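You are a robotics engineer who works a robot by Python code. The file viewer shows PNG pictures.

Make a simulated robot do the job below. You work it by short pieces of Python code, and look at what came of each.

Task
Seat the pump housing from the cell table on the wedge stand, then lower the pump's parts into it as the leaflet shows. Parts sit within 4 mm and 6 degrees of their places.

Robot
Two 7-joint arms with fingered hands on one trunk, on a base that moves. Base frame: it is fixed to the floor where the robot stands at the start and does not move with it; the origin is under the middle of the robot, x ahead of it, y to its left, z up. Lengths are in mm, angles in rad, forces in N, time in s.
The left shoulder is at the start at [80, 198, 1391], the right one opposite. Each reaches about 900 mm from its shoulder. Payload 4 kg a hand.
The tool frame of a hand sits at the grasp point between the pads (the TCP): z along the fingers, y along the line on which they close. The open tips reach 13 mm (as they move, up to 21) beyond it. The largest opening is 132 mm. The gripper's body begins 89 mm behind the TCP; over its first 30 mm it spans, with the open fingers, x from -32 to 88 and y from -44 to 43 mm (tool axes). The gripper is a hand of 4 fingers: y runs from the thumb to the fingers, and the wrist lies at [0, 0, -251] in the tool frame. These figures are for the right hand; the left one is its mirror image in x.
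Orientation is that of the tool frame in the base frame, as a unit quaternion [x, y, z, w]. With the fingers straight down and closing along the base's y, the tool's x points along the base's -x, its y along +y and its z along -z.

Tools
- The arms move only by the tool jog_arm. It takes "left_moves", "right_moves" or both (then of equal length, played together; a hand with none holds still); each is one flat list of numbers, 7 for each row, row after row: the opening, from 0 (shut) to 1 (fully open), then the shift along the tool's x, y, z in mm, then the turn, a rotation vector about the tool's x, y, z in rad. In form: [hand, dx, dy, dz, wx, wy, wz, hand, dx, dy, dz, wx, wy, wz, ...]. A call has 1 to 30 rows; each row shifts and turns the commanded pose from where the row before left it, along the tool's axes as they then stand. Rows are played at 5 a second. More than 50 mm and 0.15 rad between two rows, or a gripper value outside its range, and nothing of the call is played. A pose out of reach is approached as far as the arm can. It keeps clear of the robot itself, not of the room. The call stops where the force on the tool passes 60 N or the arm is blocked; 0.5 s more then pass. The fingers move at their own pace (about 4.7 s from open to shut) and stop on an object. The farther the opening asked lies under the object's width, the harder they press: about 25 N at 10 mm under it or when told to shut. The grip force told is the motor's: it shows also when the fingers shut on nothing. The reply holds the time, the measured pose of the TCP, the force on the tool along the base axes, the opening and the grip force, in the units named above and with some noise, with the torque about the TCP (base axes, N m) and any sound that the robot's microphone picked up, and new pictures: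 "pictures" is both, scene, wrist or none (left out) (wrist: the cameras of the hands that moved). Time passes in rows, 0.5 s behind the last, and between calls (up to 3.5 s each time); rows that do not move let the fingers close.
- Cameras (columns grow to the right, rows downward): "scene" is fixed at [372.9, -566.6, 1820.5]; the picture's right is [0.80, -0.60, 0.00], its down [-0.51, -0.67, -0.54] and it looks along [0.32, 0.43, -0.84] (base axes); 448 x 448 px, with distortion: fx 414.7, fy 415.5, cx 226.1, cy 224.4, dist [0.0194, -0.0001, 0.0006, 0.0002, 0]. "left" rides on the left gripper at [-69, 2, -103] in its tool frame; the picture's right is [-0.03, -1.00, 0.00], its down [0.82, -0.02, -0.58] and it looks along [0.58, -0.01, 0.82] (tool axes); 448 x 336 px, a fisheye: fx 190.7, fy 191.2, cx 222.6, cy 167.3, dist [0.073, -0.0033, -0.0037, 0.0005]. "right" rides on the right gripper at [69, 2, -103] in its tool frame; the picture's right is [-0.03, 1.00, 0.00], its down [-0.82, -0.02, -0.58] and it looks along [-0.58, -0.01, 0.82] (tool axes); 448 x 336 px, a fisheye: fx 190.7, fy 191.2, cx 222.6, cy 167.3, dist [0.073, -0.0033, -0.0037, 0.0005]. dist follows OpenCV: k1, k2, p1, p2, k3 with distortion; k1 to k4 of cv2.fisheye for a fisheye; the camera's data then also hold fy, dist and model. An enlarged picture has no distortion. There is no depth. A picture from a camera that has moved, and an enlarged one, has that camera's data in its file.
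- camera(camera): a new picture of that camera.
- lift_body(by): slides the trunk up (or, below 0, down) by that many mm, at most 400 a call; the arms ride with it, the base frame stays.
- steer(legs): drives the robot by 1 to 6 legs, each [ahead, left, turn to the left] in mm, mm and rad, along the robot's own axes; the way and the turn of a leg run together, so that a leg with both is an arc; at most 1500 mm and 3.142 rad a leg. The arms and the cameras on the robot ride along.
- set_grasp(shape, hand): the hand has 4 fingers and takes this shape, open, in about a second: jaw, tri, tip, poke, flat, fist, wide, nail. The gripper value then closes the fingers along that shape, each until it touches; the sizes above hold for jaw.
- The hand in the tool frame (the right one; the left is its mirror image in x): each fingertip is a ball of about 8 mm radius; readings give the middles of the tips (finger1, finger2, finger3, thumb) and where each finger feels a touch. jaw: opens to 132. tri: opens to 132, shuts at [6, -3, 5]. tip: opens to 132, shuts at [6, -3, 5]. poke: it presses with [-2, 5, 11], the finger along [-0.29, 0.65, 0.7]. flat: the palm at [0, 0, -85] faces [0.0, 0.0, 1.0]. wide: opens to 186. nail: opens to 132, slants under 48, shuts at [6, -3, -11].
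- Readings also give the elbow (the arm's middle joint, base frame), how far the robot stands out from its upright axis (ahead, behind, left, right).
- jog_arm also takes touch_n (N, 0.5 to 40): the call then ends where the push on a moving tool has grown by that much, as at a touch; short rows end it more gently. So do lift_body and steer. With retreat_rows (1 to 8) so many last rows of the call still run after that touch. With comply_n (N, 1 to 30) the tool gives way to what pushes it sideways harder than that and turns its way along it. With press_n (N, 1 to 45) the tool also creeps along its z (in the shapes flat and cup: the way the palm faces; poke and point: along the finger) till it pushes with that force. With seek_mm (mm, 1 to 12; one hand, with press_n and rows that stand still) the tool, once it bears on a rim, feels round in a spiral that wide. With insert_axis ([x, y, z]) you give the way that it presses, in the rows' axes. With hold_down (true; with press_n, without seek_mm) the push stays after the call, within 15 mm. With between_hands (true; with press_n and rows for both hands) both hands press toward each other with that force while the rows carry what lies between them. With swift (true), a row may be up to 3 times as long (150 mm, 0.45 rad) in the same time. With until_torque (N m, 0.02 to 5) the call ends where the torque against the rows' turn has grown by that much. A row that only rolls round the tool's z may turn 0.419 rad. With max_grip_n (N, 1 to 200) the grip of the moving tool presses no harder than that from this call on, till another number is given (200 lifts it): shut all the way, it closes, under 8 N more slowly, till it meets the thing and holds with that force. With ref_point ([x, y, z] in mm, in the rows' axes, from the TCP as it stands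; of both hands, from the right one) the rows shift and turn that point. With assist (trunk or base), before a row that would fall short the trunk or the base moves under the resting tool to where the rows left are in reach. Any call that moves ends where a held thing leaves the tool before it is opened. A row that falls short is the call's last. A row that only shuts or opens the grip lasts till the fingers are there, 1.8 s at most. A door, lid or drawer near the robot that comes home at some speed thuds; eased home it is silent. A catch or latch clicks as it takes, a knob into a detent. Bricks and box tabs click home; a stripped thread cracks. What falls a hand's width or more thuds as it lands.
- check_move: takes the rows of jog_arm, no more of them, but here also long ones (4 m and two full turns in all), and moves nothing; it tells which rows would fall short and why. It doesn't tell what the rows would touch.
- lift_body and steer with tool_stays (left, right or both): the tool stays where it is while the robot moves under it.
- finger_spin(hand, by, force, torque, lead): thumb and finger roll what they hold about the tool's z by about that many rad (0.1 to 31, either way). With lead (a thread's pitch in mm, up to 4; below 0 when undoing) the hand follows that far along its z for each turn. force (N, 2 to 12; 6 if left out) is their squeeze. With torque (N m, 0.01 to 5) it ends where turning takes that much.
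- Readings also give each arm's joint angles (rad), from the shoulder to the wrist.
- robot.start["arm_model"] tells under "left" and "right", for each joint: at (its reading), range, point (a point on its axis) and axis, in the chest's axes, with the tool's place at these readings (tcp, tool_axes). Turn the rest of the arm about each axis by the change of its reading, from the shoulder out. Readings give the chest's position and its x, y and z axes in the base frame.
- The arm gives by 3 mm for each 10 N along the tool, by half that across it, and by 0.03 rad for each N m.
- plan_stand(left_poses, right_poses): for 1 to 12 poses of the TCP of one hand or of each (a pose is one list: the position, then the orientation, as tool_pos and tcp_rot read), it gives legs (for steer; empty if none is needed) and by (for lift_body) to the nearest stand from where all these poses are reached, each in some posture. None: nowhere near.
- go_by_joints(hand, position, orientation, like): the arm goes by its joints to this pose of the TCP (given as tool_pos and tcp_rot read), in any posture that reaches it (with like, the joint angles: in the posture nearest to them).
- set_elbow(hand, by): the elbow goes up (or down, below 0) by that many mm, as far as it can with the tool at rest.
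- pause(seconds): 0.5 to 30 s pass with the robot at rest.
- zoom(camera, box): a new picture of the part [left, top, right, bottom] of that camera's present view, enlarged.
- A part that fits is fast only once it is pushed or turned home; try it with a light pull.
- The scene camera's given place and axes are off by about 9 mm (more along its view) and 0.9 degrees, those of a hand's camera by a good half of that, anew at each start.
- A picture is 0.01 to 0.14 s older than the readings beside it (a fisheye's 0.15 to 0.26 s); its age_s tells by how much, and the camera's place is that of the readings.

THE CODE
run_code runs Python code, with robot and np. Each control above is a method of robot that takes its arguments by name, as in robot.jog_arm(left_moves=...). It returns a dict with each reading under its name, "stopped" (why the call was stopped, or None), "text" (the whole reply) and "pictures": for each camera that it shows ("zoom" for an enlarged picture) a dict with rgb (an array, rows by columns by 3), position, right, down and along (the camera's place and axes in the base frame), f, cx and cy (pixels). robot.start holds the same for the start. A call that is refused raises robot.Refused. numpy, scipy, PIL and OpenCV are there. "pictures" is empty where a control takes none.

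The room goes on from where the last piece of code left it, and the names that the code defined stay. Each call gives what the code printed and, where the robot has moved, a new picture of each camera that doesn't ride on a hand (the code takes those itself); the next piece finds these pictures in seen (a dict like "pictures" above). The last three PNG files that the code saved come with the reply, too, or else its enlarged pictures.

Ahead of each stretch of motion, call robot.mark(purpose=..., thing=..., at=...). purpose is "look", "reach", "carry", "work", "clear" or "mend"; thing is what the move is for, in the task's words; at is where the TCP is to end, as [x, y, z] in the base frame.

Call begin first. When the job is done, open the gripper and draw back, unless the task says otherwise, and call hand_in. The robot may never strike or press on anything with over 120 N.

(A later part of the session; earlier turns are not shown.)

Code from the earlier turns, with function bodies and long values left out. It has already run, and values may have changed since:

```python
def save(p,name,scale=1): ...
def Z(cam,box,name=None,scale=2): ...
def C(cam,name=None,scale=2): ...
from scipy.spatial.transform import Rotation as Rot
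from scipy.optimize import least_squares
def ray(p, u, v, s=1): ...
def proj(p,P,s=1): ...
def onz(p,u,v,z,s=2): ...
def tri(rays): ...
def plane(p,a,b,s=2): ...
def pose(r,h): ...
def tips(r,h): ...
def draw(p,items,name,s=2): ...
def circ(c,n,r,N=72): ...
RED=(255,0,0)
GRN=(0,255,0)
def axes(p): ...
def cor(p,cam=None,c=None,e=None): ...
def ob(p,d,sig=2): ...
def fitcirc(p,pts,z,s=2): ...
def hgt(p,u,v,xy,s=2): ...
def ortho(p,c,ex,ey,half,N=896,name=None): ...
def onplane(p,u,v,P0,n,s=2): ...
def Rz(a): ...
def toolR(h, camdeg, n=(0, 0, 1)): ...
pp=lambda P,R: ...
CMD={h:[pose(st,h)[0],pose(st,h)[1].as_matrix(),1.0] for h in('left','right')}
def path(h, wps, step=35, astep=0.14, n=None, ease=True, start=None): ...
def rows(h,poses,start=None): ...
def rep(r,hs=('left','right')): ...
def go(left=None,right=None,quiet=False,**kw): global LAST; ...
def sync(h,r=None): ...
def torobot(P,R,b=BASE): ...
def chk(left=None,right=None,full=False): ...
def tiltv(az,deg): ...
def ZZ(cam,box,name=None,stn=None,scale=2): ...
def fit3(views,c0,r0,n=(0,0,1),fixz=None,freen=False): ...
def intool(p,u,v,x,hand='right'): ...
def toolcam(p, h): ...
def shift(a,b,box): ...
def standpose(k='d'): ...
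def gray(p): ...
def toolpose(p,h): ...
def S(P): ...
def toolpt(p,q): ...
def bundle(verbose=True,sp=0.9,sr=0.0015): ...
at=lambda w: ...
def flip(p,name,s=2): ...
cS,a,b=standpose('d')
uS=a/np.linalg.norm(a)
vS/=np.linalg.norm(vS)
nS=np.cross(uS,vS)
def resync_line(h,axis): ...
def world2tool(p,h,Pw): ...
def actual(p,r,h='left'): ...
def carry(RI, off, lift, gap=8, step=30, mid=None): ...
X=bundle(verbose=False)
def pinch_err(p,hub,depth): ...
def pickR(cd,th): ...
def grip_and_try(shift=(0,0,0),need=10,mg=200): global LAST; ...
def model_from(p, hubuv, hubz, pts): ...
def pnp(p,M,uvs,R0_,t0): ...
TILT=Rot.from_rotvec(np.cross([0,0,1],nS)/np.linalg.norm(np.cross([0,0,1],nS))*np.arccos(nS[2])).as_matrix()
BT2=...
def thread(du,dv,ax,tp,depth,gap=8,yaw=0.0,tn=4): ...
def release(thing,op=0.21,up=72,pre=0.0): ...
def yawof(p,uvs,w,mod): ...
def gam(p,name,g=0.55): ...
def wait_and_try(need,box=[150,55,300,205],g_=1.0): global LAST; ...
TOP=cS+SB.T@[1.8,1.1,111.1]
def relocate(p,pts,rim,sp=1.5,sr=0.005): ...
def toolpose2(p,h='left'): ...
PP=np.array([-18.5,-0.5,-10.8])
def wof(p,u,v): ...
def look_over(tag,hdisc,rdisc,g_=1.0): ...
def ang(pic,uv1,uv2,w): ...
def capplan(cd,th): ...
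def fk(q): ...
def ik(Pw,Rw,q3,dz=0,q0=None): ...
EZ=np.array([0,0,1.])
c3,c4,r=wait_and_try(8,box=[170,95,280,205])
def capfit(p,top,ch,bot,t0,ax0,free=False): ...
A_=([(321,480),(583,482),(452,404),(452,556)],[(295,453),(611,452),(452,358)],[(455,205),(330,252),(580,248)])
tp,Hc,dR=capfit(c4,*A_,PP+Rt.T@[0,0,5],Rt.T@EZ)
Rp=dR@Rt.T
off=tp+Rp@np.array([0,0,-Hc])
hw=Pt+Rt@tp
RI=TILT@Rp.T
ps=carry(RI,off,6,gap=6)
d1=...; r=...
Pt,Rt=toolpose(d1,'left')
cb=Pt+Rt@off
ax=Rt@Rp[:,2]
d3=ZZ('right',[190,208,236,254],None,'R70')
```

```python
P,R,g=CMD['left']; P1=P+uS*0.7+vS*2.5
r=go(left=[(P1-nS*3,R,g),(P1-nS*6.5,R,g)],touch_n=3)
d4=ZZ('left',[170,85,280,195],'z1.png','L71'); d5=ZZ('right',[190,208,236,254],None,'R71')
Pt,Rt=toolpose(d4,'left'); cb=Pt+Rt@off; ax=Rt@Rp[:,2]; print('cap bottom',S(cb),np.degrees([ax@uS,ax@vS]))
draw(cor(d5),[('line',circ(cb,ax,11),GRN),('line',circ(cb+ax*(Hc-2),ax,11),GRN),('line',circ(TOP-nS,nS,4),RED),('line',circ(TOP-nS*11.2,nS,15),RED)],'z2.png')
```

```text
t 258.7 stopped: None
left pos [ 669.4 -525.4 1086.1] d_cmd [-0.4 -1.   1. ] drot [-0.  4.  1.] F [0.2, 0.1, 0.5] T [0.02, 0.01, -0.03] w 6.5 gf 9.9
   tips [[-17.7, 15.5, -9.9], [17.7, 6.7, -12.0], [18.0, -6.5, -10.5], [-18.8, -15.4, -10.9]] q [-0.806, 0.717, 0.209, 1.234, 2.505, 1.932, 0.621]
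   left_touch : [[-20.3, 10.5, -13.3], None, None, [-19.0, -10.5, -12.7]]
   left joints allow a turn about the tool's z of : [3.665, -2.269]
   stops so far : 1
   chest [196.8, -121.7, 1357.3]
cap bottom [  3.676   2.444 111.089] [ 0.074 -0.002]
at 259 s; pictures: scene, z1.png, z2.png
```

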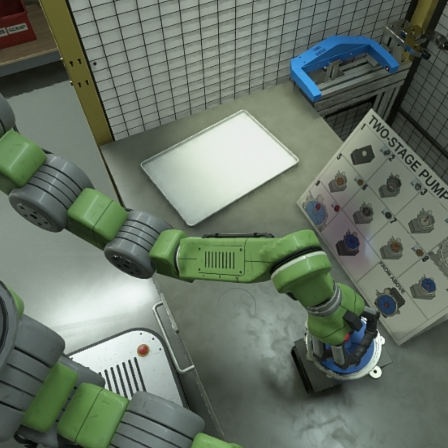

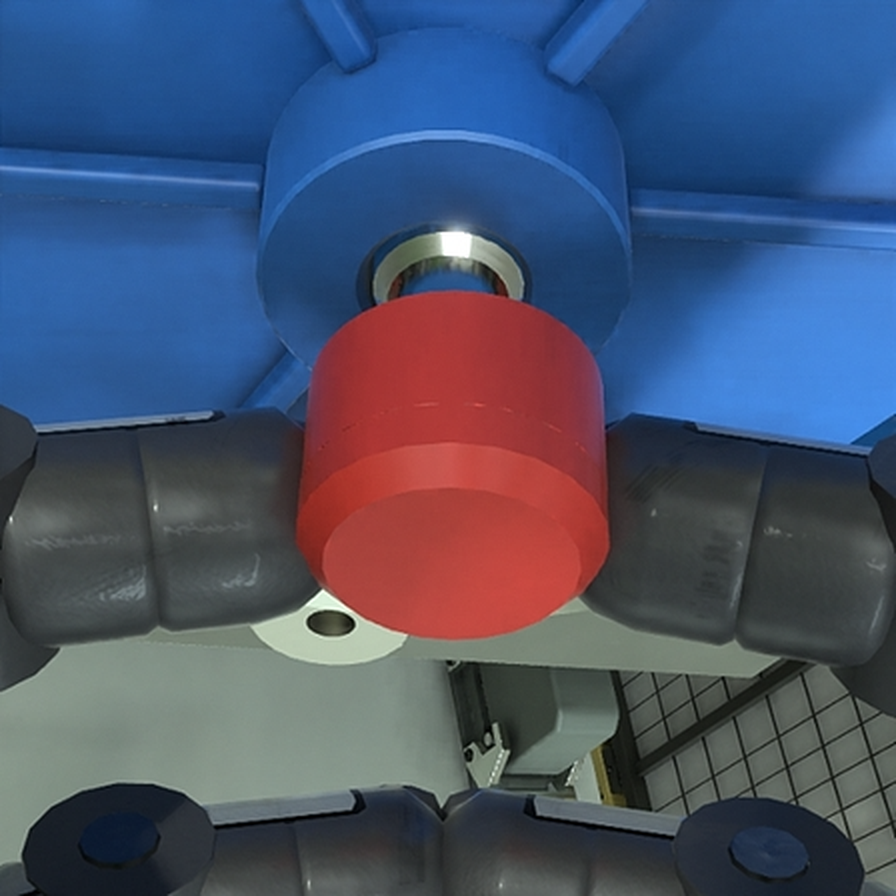

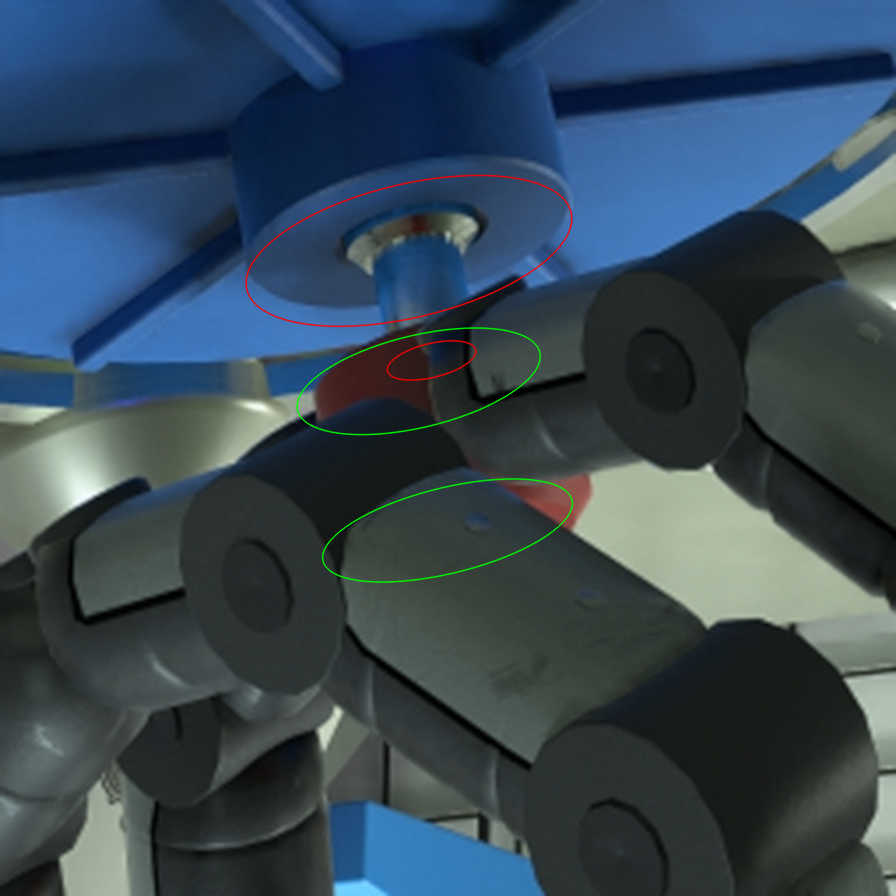

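```python
P,R,g=CMD['left']; P1=P-uS*0.2-vS*0.5
r=go(left=[(P1-nS*k,R,g) for k in (1,2.5,4,6,8,10,12,13.5,15,16)],touch_n=5)
d6=ZZ('left',[170,85,280,195],'z1.png','L72'); d7=ZZ('right',[190,200,236,246],'z2.png','R72')
Pt,Rt=toolpose(d6,'left'); cb=Pt+Rt@off; print('cap bottom',S(cb))
```

```text
t 261.4 stopped: stopped in row 10 (left hand): the force on the tool changed by as much as was asked; the commanded pose now lies on the row's line, as far along as the tool got
left pos [ 672.2 -527.4 1074.9] d_cmd [-0.6 -1.5  5.5] drot [1. 3. 2.] F [-1.8, -0.8, 1.2] T [0.0, 0.03, 0.09] w 6.6 gf 9.7
   tips [[-17.7, 15.5, -9.9], [17.7, 6.7, -12.0], [18.0, -6.5, -10.5], [-18.3, -14.3, -11.5]] q [-0.805, 0.723, 0.19, 1.216, 2.527, 1.888, 0.644]
   left_touch : [[-20.0, 10.1, -13.6], None, None, [-19.6, -9.0, -13.5]]
   left joints allow a turn about the tool's z of : [3.665, -2.269]
   stops so far : 1
   stopped in row 10 (left hand) : the force on the tool changed by as much as was asked; the commanded pose now lies on the row's line, as far along as the tool got
   chest [196.2, -120.8, 1356.6]
cap bottom [ 3.062  1.497 99.732]
at 261 s; pictures: scene, z1.png, z2.png
```

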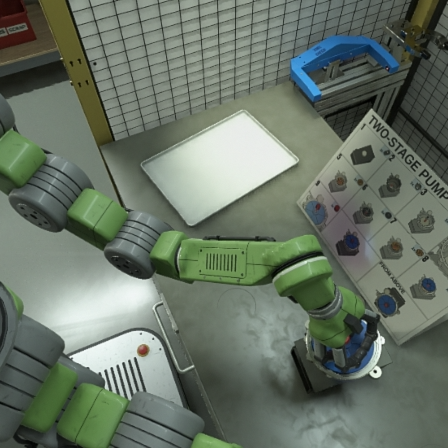

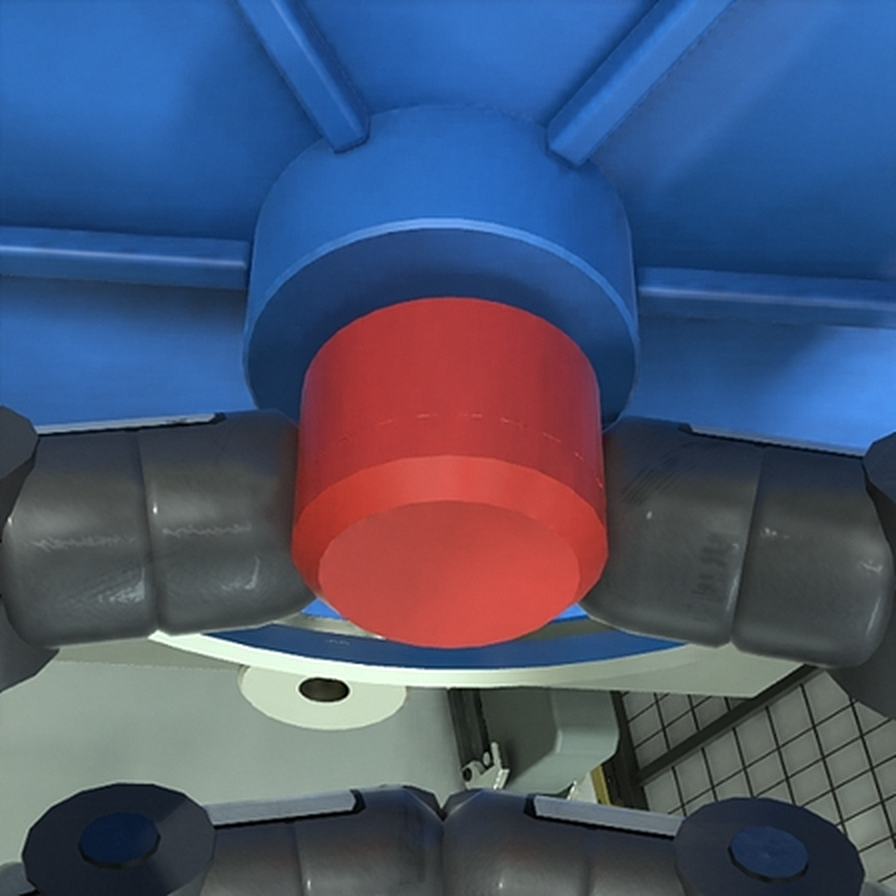

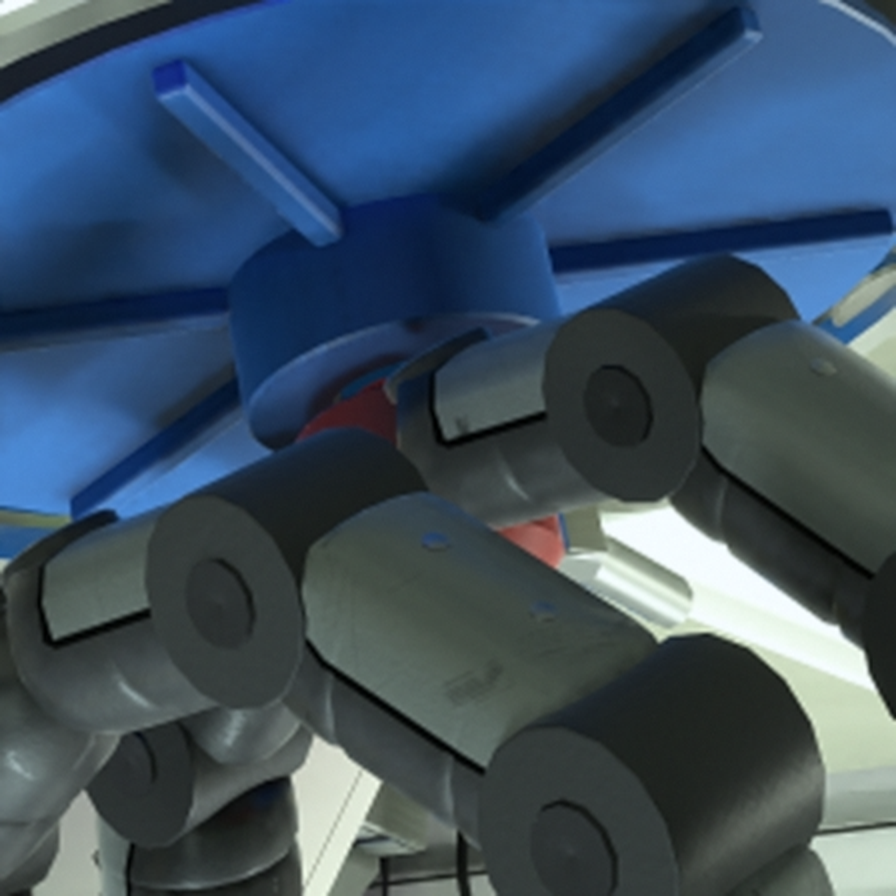

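```python
Pt,Rt=toolpose(d6,'left')
t2,H2,dR2=capfit(d6,[(319,570),(580,574),(450,500),(450,647)],[(292,545),(608,545),(450,455)],[(450,297),(325,342),(577,342)],tp,Rp[:,2],True)
top=Pt+Rt@t2; ax=Rt@dR2@Rp[:,2]; print('cap top',S(top),'bottom',S(top-ax*H2),np.degrees([ax@uS,ax@vS]))
def hubfit(p,uvs,w):
    Q=np.array([S(onplane(p,u,v,cS+nS*w,nS)) for u,v in uvs]); return least_squares(lambda x:np.linalg.norm(Q[:,:2]-x[:2],axis=1)-x[2],[0,0,10]).x.round(2)
for w in (95,96,97,98,99): print(w,hubfit(d6,[(243,362),(639,366),(442,218),(300,262),(590,266),(252,405),(615,422)],w))
# seam height on the cap, and stub/shoulder heights over the hub from the earlier picture
capfit(d6,[(319,570),(580,574),(450,500),(450,647)],[(292,545),(608,545),(450,455)],[(450,414),(345,440),(555,440)],tp,dR2@Rp[:,2])
print('hub',hubfit(d1,[(294,180),(664,188),(478,35),(340,88),(620,88),(320,258),(632,268)],98))
for w in (98,98.5,99): print('shaft ring',w,hubfit(d1,[(408,196),(558,197),(483,140),(430,156),(537,157)],w))
for w in (99,100,101): print('shoulder',w,hubfit(d1,[(424,208),(541,209),(483,166),(440,180),(526,180)],w))
for w in (107,108,109): print('stub ring',w,hubfit(d1,[(432,287),(535,289),(484,249),(447,261),(521,262)],w))
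```

```text
[-18.45   0.66 -19.82  15.72   8.99] [ 0.  -0.3] [-0.   0.2  0.  -0.3  0.5  0.3 -0.2  0.9 -0.7 -0.6  0.  -0.1]
cap top [  2.643   1.825 116.504] bottom [  2.556   1.904 100.787] [ 0.317 -0.287]
95 [ 3.57 -1.12 15.47]
96 [ 2.95 -0.21 15.27]
97 [ 2.33  0.69 15.08]
98 [ 1.71  1.59 14.88]
99 [ 1.09  2.5  14.68]
[-19.25   0.71 -21.11  19.77   8.91] [-0.2 -1.1] [  0.9   1.   -1.4  -2.2   3.2   2.7  -0.2  33.7 -19.3 -18.2  -0.8  -3.9]
hub [ 3.27  1.15 14.9 ]
shaft ring 98 [3.61 1.16 6.09]
shaft ring 98.5 [3.35 1.51 6.06]
shaft ring 99 [3.09 1.86 6.03]
shoulder 99 [3.79 0.89 4.75]
shoulder 100 [3.26 1.6  4.7 ]
shoulder 101 [2.73 2.31 4.65]
stub ring 107 [4.08 0.59 4.03]
stub ring 108 [3.49 1.37 3.98]
stub ring 109 [2.91 2.15 3.93]
at 261 s; pictures: none, as the robot has not moved
```

```python
resync_line('left',nS)
P,R,g=CMD['left']
robot.mark(purpose='work',thing='red cap',at=list(map(float,P-nS*2)))
r=go(left=[(P-nS*1,R,g),(P-nS*2,R,g)])
d8=ZZ('left',[170,85,280,195],'z1.png','L73'); d9=ZZ('right',[190,200,236,246],'z2.png','R73')
```

```text
t 262.3 stopped: None
left pos [ 671.2 -527.3 1073.3] d_cmd [-0.9 -1.6  0.6] drot [1. 3. 1.] F [-2.6, -0.8, 4.1] T [0.11, 0.06, 0.09] w 6.9 gf 9.8
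   tips [[-18.0, 14.5, -12.5], [17.7, 6.7, -12.0], [18.0, -6.5, -10.5], [-19.0, -13.3, -11.9]] q [-0.805, 0.721, 0.19, 1.218, 2.529, 1.885, 0.646]
   left_touch : [[-20.4, 11.3, -12.7], None, None, [-19.6, -8.5, -13.3]]
   left joints allow a turn about the tool's z of : [3.665, -2.269]
   stops so far : 1
   chest [195.9, -121.2, 1356.7]
at 262 s; pictures: scene, z1.png, z2.png
```

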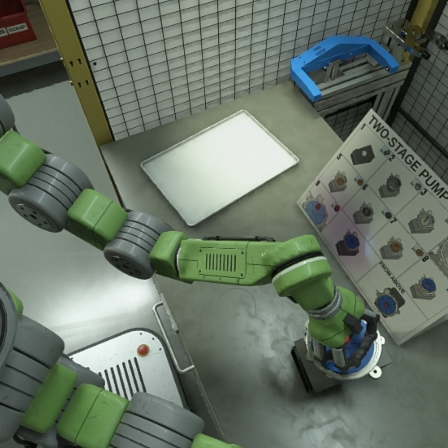

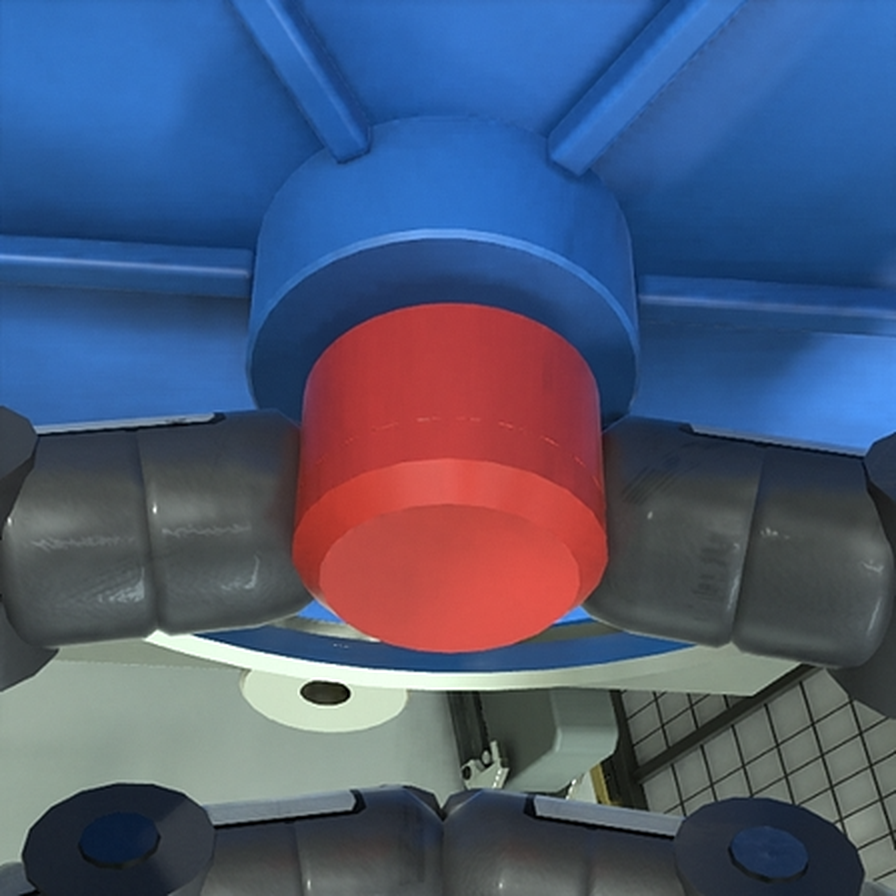

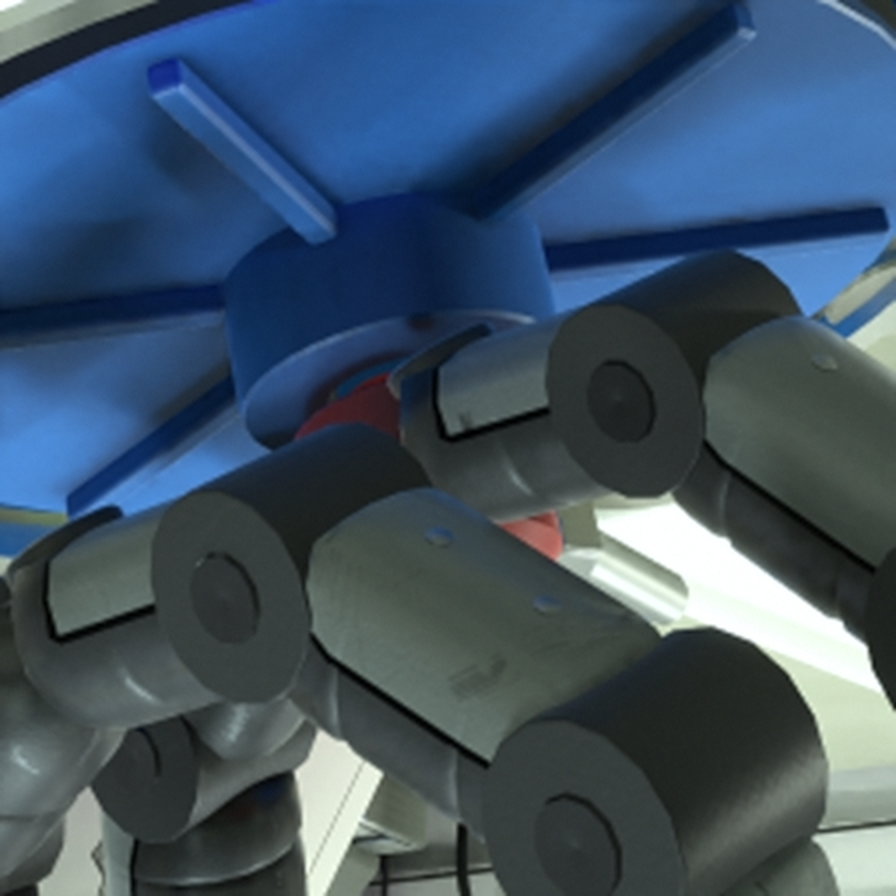

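```python
P,R,g=CMD['left']
Pe=P+nS*60+np.array([-40,150,20])
robot.mark(purpose='clear',thing='red cap',at=list(map(float,Pe)))
r=go(left=[(P+nS*1,R,g)]+[(P+nS*1,R,0.26)]*2)
if r['left_grip_force']<1 and r['left_gripper_width']>30:
    ps=[(P+nS*6,R,0.26)]+path('left',[(P+nS*32,R,0.3),(P+nS*56+[-6,30,4],R,0.36),(Pe,R,0.5)],step=32,start=[P+nS*6,R,0.26])
    print(chk(left=ps)); r=go(left=ps)
f1=ZZ('scene',[285,285,405,405],'z1.png','scene'); f2=ZZ('right',[155,150,265,260],None,'R74'); flip(f2,'z2.png'); f3=ZZ('right',[195,205,229,239],None,'R74'); flip(f3,'z3.png')
```

```text
t 264.1 stopped: None
left pos [ 671.6 -526.8 1073.8] d_cmd [-0.3 -1.2  0.1] drot [-0.  4.  1.] F [0.4, -0.4, 0.5] T [0.01, 0.05, -0.02] w 35.2 gf 0.0
   tips [[-18.0, 24.6, -10.2], [18.3, 24.5, -10.0], [17.6, -25.5, -10.3], [-18.0, -25.2, -10.3]] q [-0.803, 0.717, 0.19, 1.22, 2.531, 1.885, 0.642]
   left_mean force : [-0.06, -0.1, -0.15]
   right_mean force : [-0.25, 0.4, -0.16]
   left joints allow a turn about the tool's z of : [3.665, -2.269]
   heard : snap
   stops so far : 1
   chest [196.7, -122.7, 1358.6]
every row is in reach
t 266.4 stopped: None
left pos [ 620.3 -371.9 1150. ] d_cmd [ 0.9 -0.4 -1.2] drot [-3.  1.  1.] F [0.2, 0.5, -0.1] T [0.02, -0.02, -0.01] w 64.2 gf 0.1
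   tips [[-18.2, 41.1, 1.1], [18.8, 40.9, 1.1], [18.6, -41.7, 1.4], [-18.6, -40.4, 0.8]] q [-0.71, 0.211, 0.735, 1.63, 2.066, 2.669, 0.066]
   left joints allow a turn about the tool's z of : [3.491, -2.967]
   stops so far : 1
   chest [195.9, -120.7, 1357.5]
at 266 s; pictures: scene, z1.png, z2.png, z3.png
```

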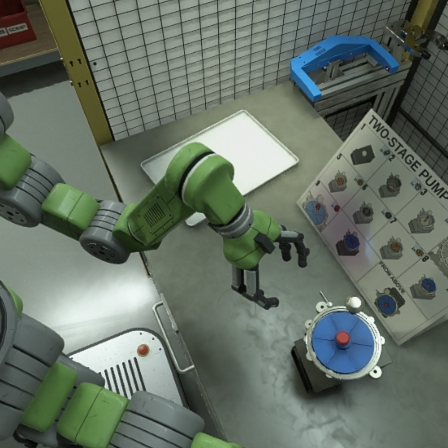

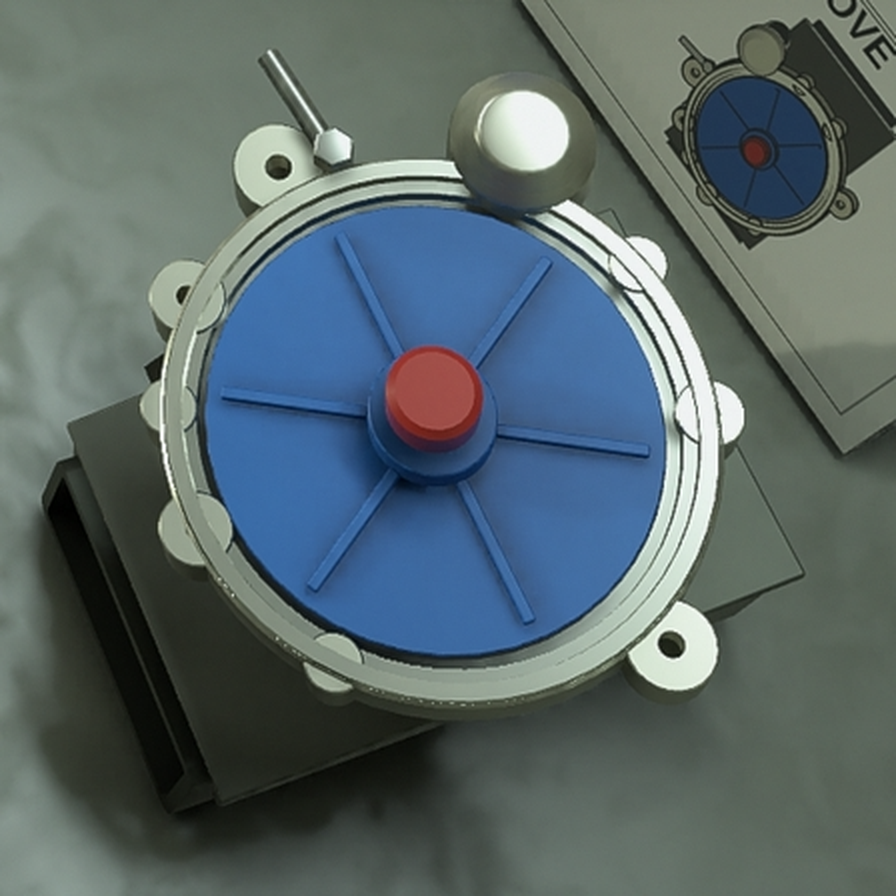

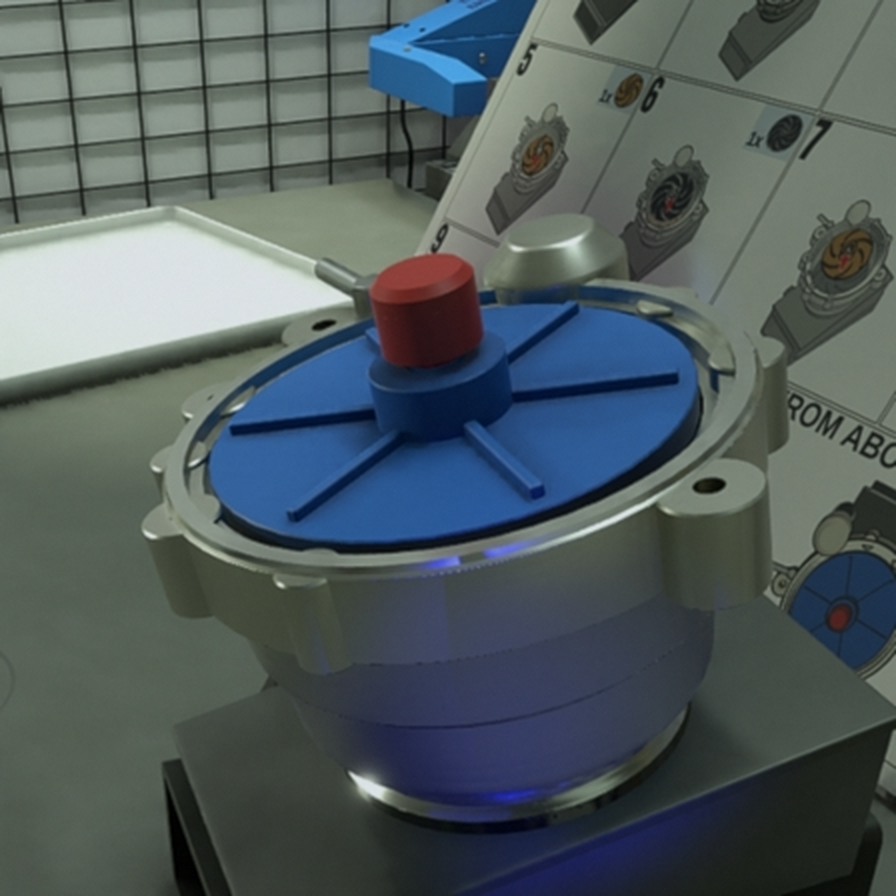

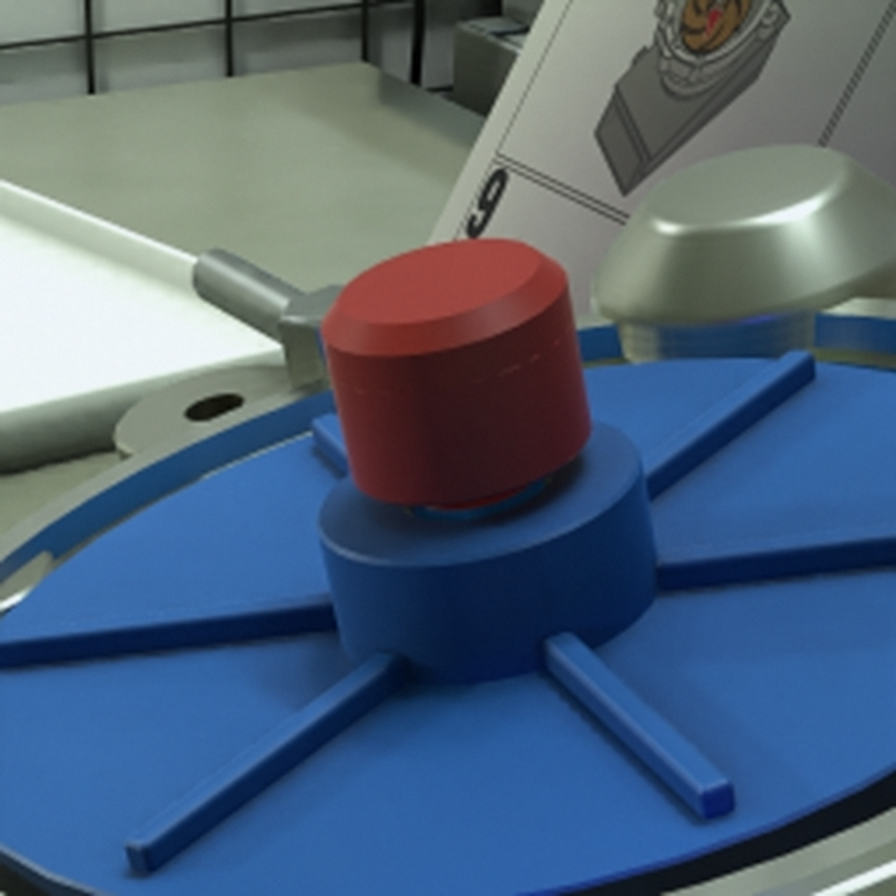

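```python
from PIL import Image
import cv2
f4=ZZ('right',[190,208,236,254],None,'R74')
def sideview(p,size=(600,760),sc=16):
    # resample onto the plane through the shaft's axis that faces the camera
    q=cor(p); o=np.array(q['position']); lat=np.cross(TOP-o,nS); lat/=np.linalg.norm(lat)
    xs=(np.arange(size[0])-size[0]/2)/sc; ws=125-np.arange(size[1])/sc
    G=TOP+xs[None,:,None]*lat+(ws[:,None,None]-111.1)*nS
    uv=proj(q,G.reshape(-1,3),1).reshape(size[1],size[0],2).astype(np.float32)
    im=cv2.remap(np.array(p['rgb']),uv[...,0],uv[...,1],cv2.INTER_CUBIC); im=(255*(im/255.)**0.7).astype(np.uint8).copy()
    for w in range(80,125,5):
        y=int((125-w)*sc); cv2.line(im,(0,y),(25,y),(255,255,0),1); cv2.putText(im,str(w),(27,y+4),0,0.45,(255,255,0),1)
    print('elev',np.degrees(np.arcsin((o-TOP)@nS/np.linalg.norm(o-TOP))))
    return im
Image.fromarray(np.hstack([sideview(d3),sideview(d9),sideview(f4)])).save('z1.png')
g1=ZZ('scene',[330,222,368,260],None,'scene'); gam(g1,'z2.png',0.6)
g2=ZZ('left',[0,0,448,336],'z3.png','L75')
```

```text
elev 21.01781545585478
elev 20.9741441976276
elev 21.011027916243304
at 266 s; pictures: z1.png, z2.png, z3.png
```

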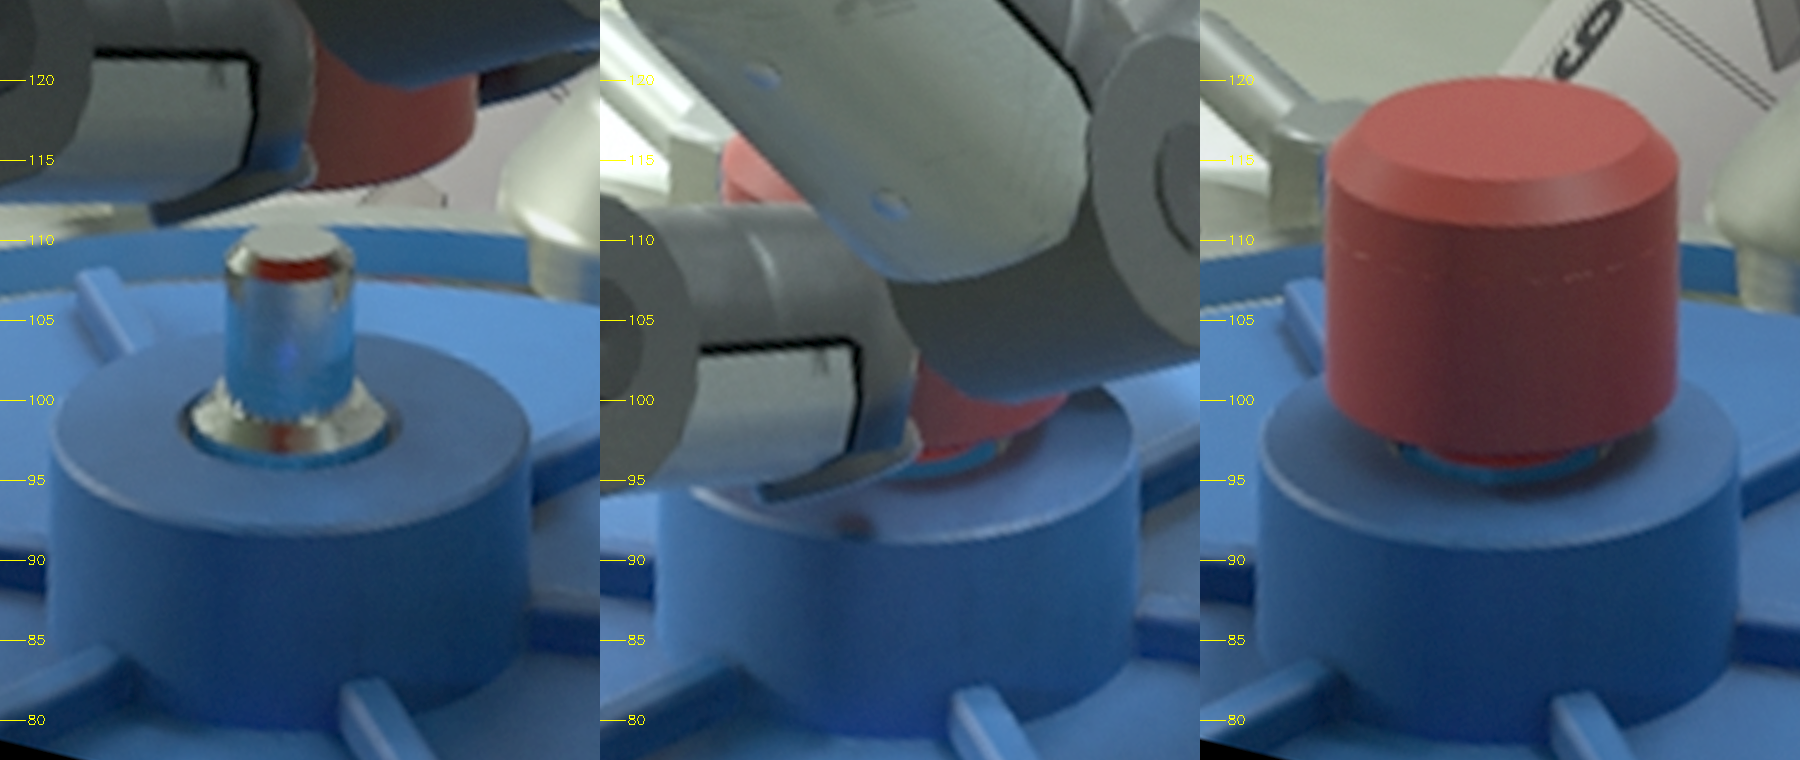

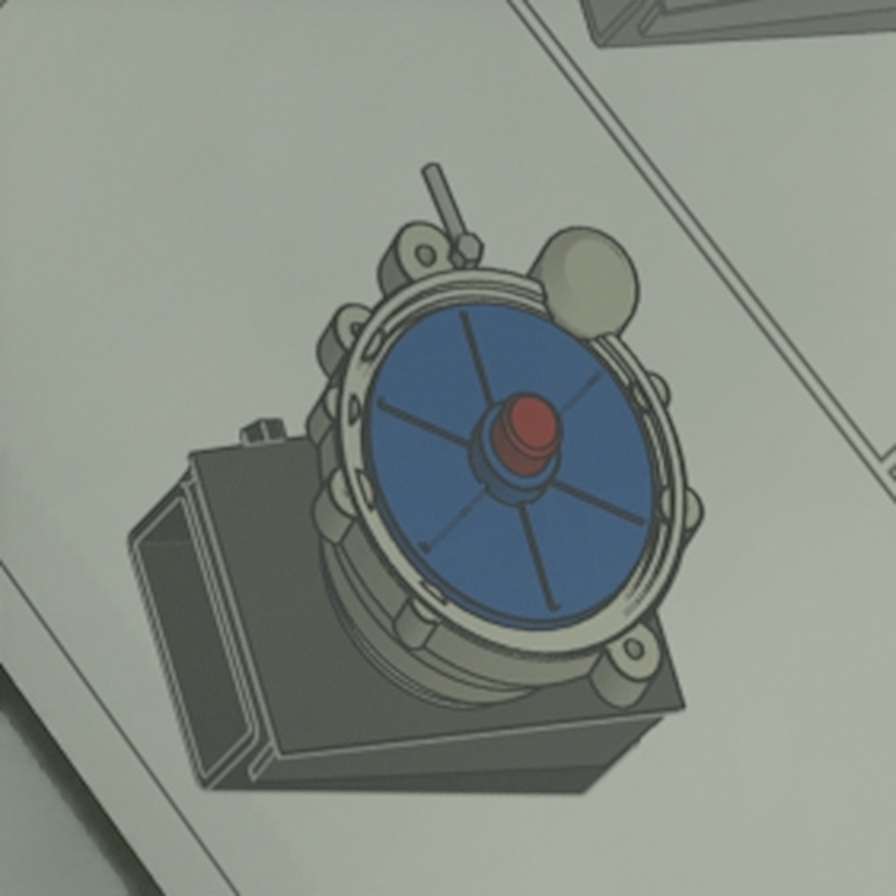

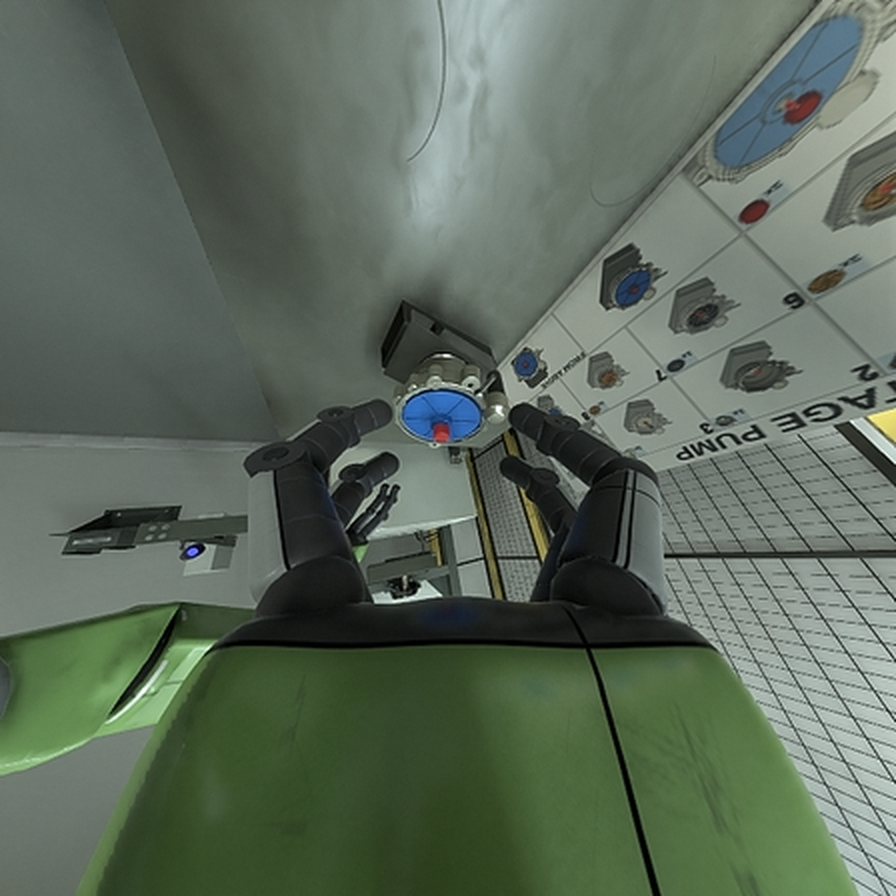

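```python
acc=np.mean([np.array(ZZ('scene',[330,222,368,260],None,'scene')['rgb'],float) for i in range(4)],0)
im=cv2.resize(acc,None,fx=2,fy=2,interpolation=cv2.INTER_CUBIC)
c=im[360:540,430:610]; c=cv2.resize(c,None,fx=5,fy=5,interpolation=cv2.INTER_CUBIC); c=(np.clip(c/c.max(),0,1)**0.7*255).astype(np.uint8); Image.fromarray(c).save('z1.png')
print({k:S(v).round(1) for k,v in X.items() if np.linalg.norm(np.array(v)-cS)<200})
g3=ZZ('left',[302,73,330,101],None,'L75'); gam(g3,'z2.png',0.7)
g4=ZZ('left',[205,142,237,174],None,'L75'); flip(g4,'z3.png')
```

```text
{'c0': array([-80.1,  61.8,   0. ]), 'c1': array([79.9, 53.8, -0.1]), 'c2': array([ 74.9, -49. ,   1.4]), 'c3': array([-85.3, -40.6,   1.1]), 'd0': array([-80. ,  51.3,  -0.1]), 'd1': array([80.3, 51.6, -0.2]), 'd2': array([ 80.3, -51.3,   0. ]), 'd3': array([-80.3, -51.1,   0.1]), 'lug0s': array([-5.3, 72.6, 85.9]), 'lug1b': array([-132.2,   58.7,   50.2]), 'lug1s': array([ 29.6, -64.4,  86.5]), 'top': array([  2.2,   0.7, 111.1])}
at 266 s; pictures: z1.png, z2.png, z3.png
```

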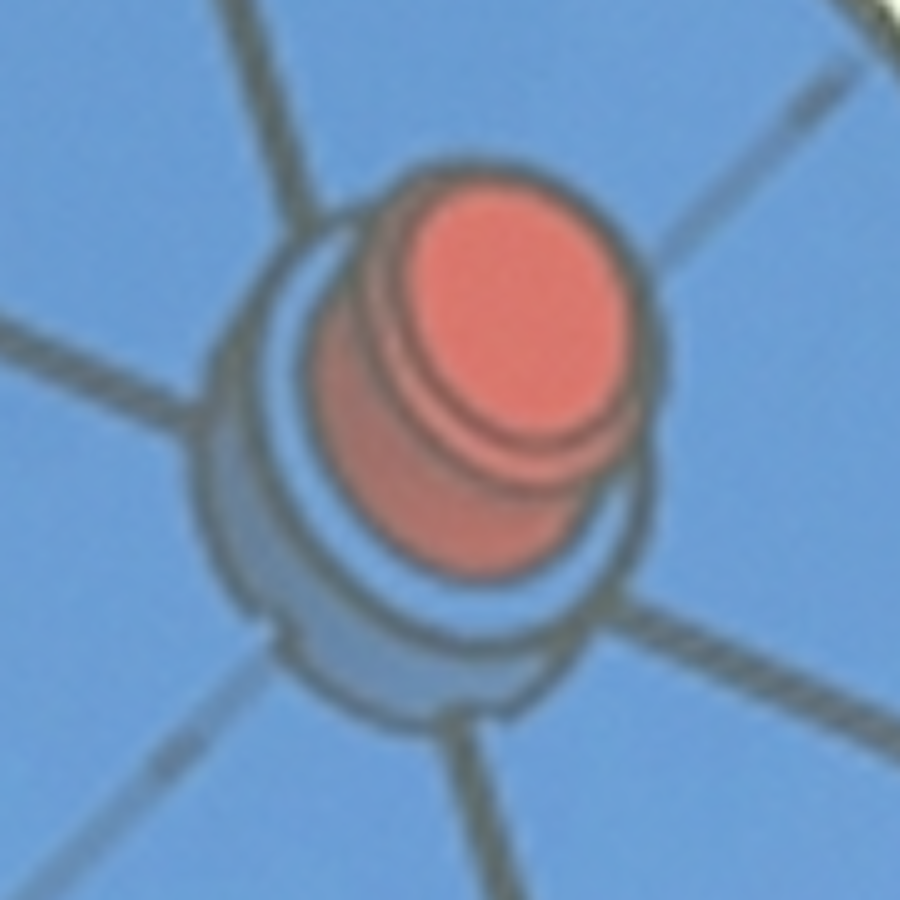

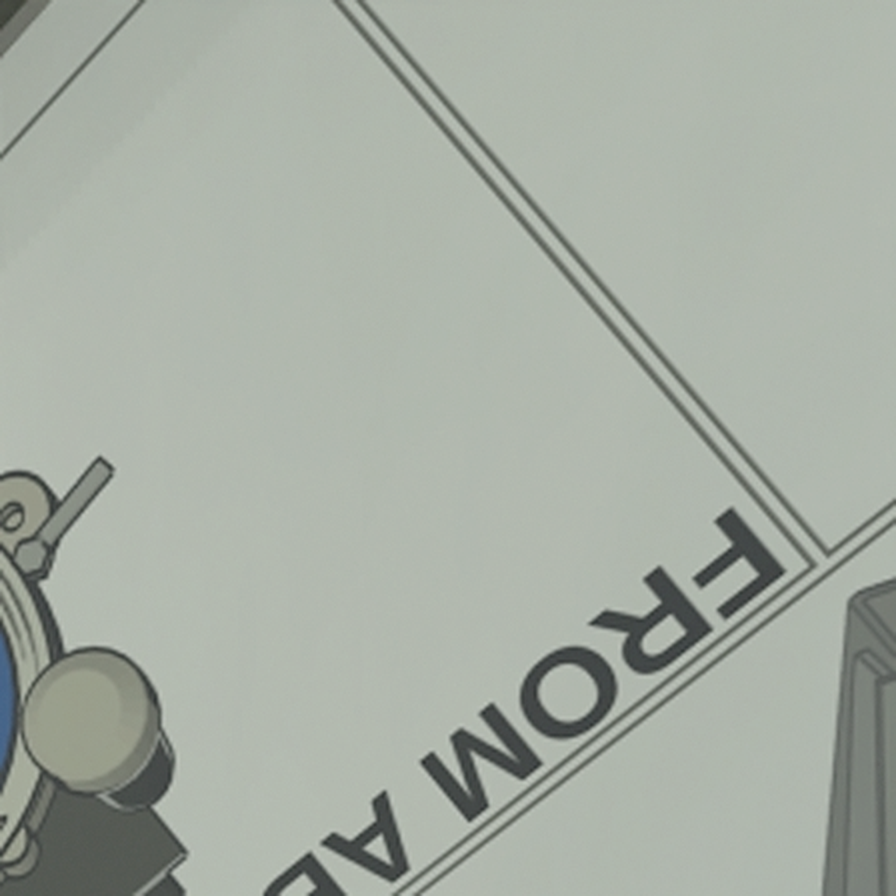

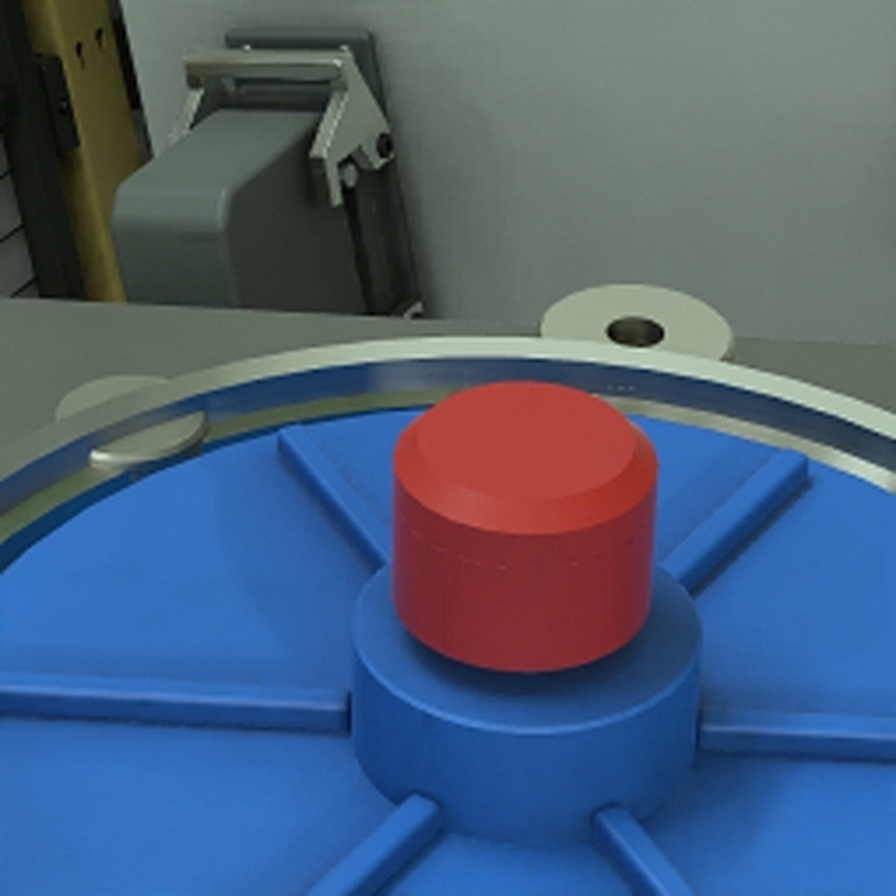

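```python
Pc=np.array([671.6,-526.8,1073.8])+nS*2; Rc=CMD['left'][1]
robot.mark(purpose='reach',thing='red cap',at=list(map(float,Pc)))
Pq=Pc+np.array([0.5,1.5,0])
ps=path('left',[(Pq+nS*46+[-6,28,3],Rc,0.3),(Pq+nS*26,Rc,0.26),(Pq+nS*10,Rc,0.26)],step=28)
print(chk(left=ps)); r=go(left=ps)
e1=ZZ('left',[170,85,280,195],'z1.png','L76')
```

```text
every row is in reach
t 268.5 stopped: None
left pos [ 669.7 -525.2 1085.5] d_cmd [ 0.2 -0.7  0. ] drot [-0.  4.  2.] F [-0.3, -0.5, 0.1] T [-0.01, 0.03, -0.01] w 33.2 gf 0.1
   tips [[-17.7, 21.4, -11.2], [17.9, 21.7, -12.3], [16.9, -22.7, -12.7], [-19.4, -26.2, -11.0]] q [-0.806, 0.724, 0.204, 1.23, 2.506, 1.93, 0.623]
   left joints allow a turn about the tool's z of : [3.665, -2.269]
   stops so far : 1
   chest [196.7, -121.9, 1356.7]
at 268 s; pictures: scene, z1.png
```

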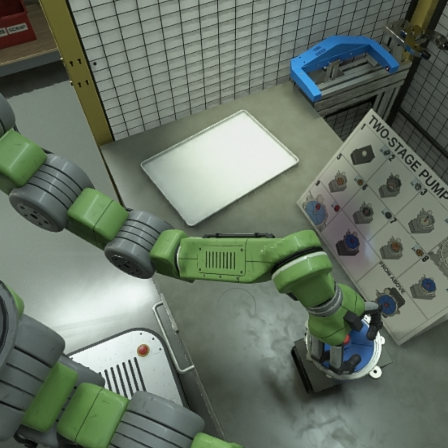

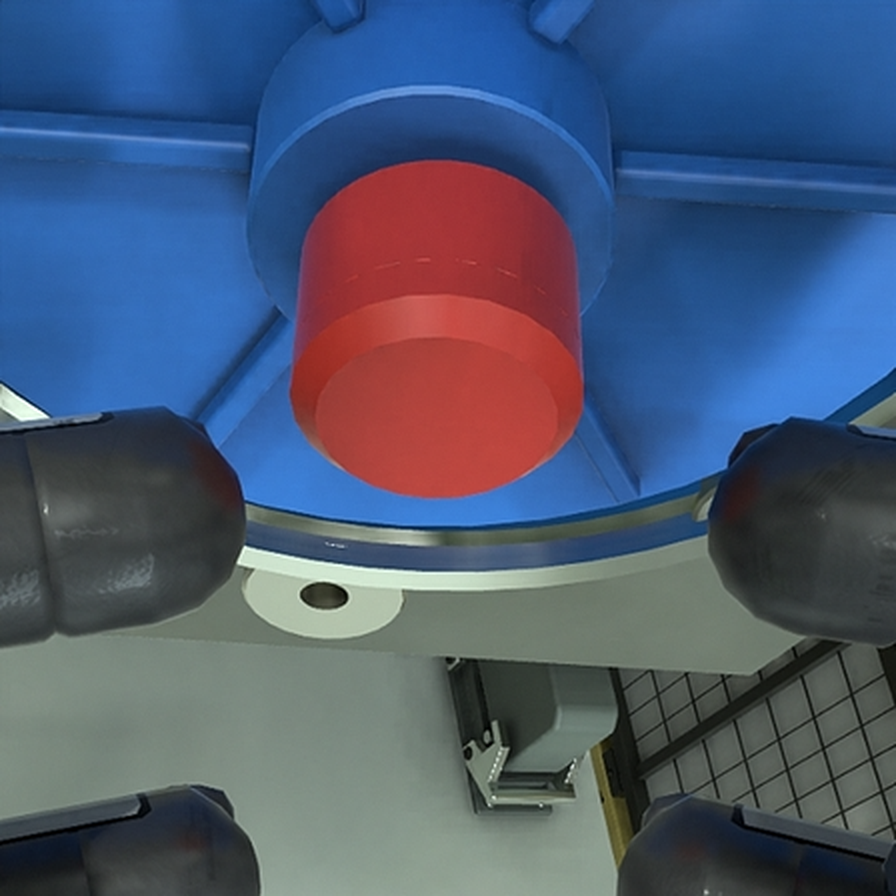

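```python
t3,H3,dR3=capfit(e1,[(316,417),(557,418),(437,337),(437,496)],[(290,390),(583,392),(437,294)],[(437,160),(322,207),(556,207)],tp+[-4,0,9],Rp[:,2],True)
Pt,Rt=toolpose(e1,'left'); e=Rt@(t3-tp); print(e@uS,e@vS,e@nS, S(Pt+Rt@t3))
for w in (97,98,99): print(w,hubfit(e1,[(247,222),(613,224),(430,86),(300,130),(565,130),(262,285),(598,288)],w))
P,R,g=CMD['left']
if np.linalg.norm(e+nS*10)<3:
    Pg=P+e
    r=go(left=[(Pg+nS*5,R,g),(Pg,R,g)],touch_n=4)
    e2=ZZ('left',[170,85,280,195],'z1.png','L77')
    if not r['stopped']:
        r=go(left=[(Pg,R,0)]*3,max_grip_n=20)
        e3=ZZ('left',[170,85,280,195],'z2.png','L78'); e4=ZZ('right',[190,200,236,246],None,'R78')
```

```text
[-23.87   1.63  -6.39  15.56   8.96] [ 0.4 -0.1] [ 0.3 -0.2  0.  -0.2  0.1  0.6 -0.2  0.7 -0.5 -0.6  0.1 -0. ]
-1.1282996538662047 -0.7316130041835878 -13.143259899558524 [  1.99    1.467 112.613]
97 [-0.24  3.44 14.3 ]
98 [-0.75  4.21 14.14]
99 [-1.26  4.98 13.97]
at 268 s; pictures: none, as the robot has not moved
```

```python
print(e1.get('age_s'))
e1=ZZ('left',[170,85,280,195],'z1.png','L76b'); print(e1.get('age_s'))
```

```text
0.245
0.245
at 268 s; pictures: z1.png
```

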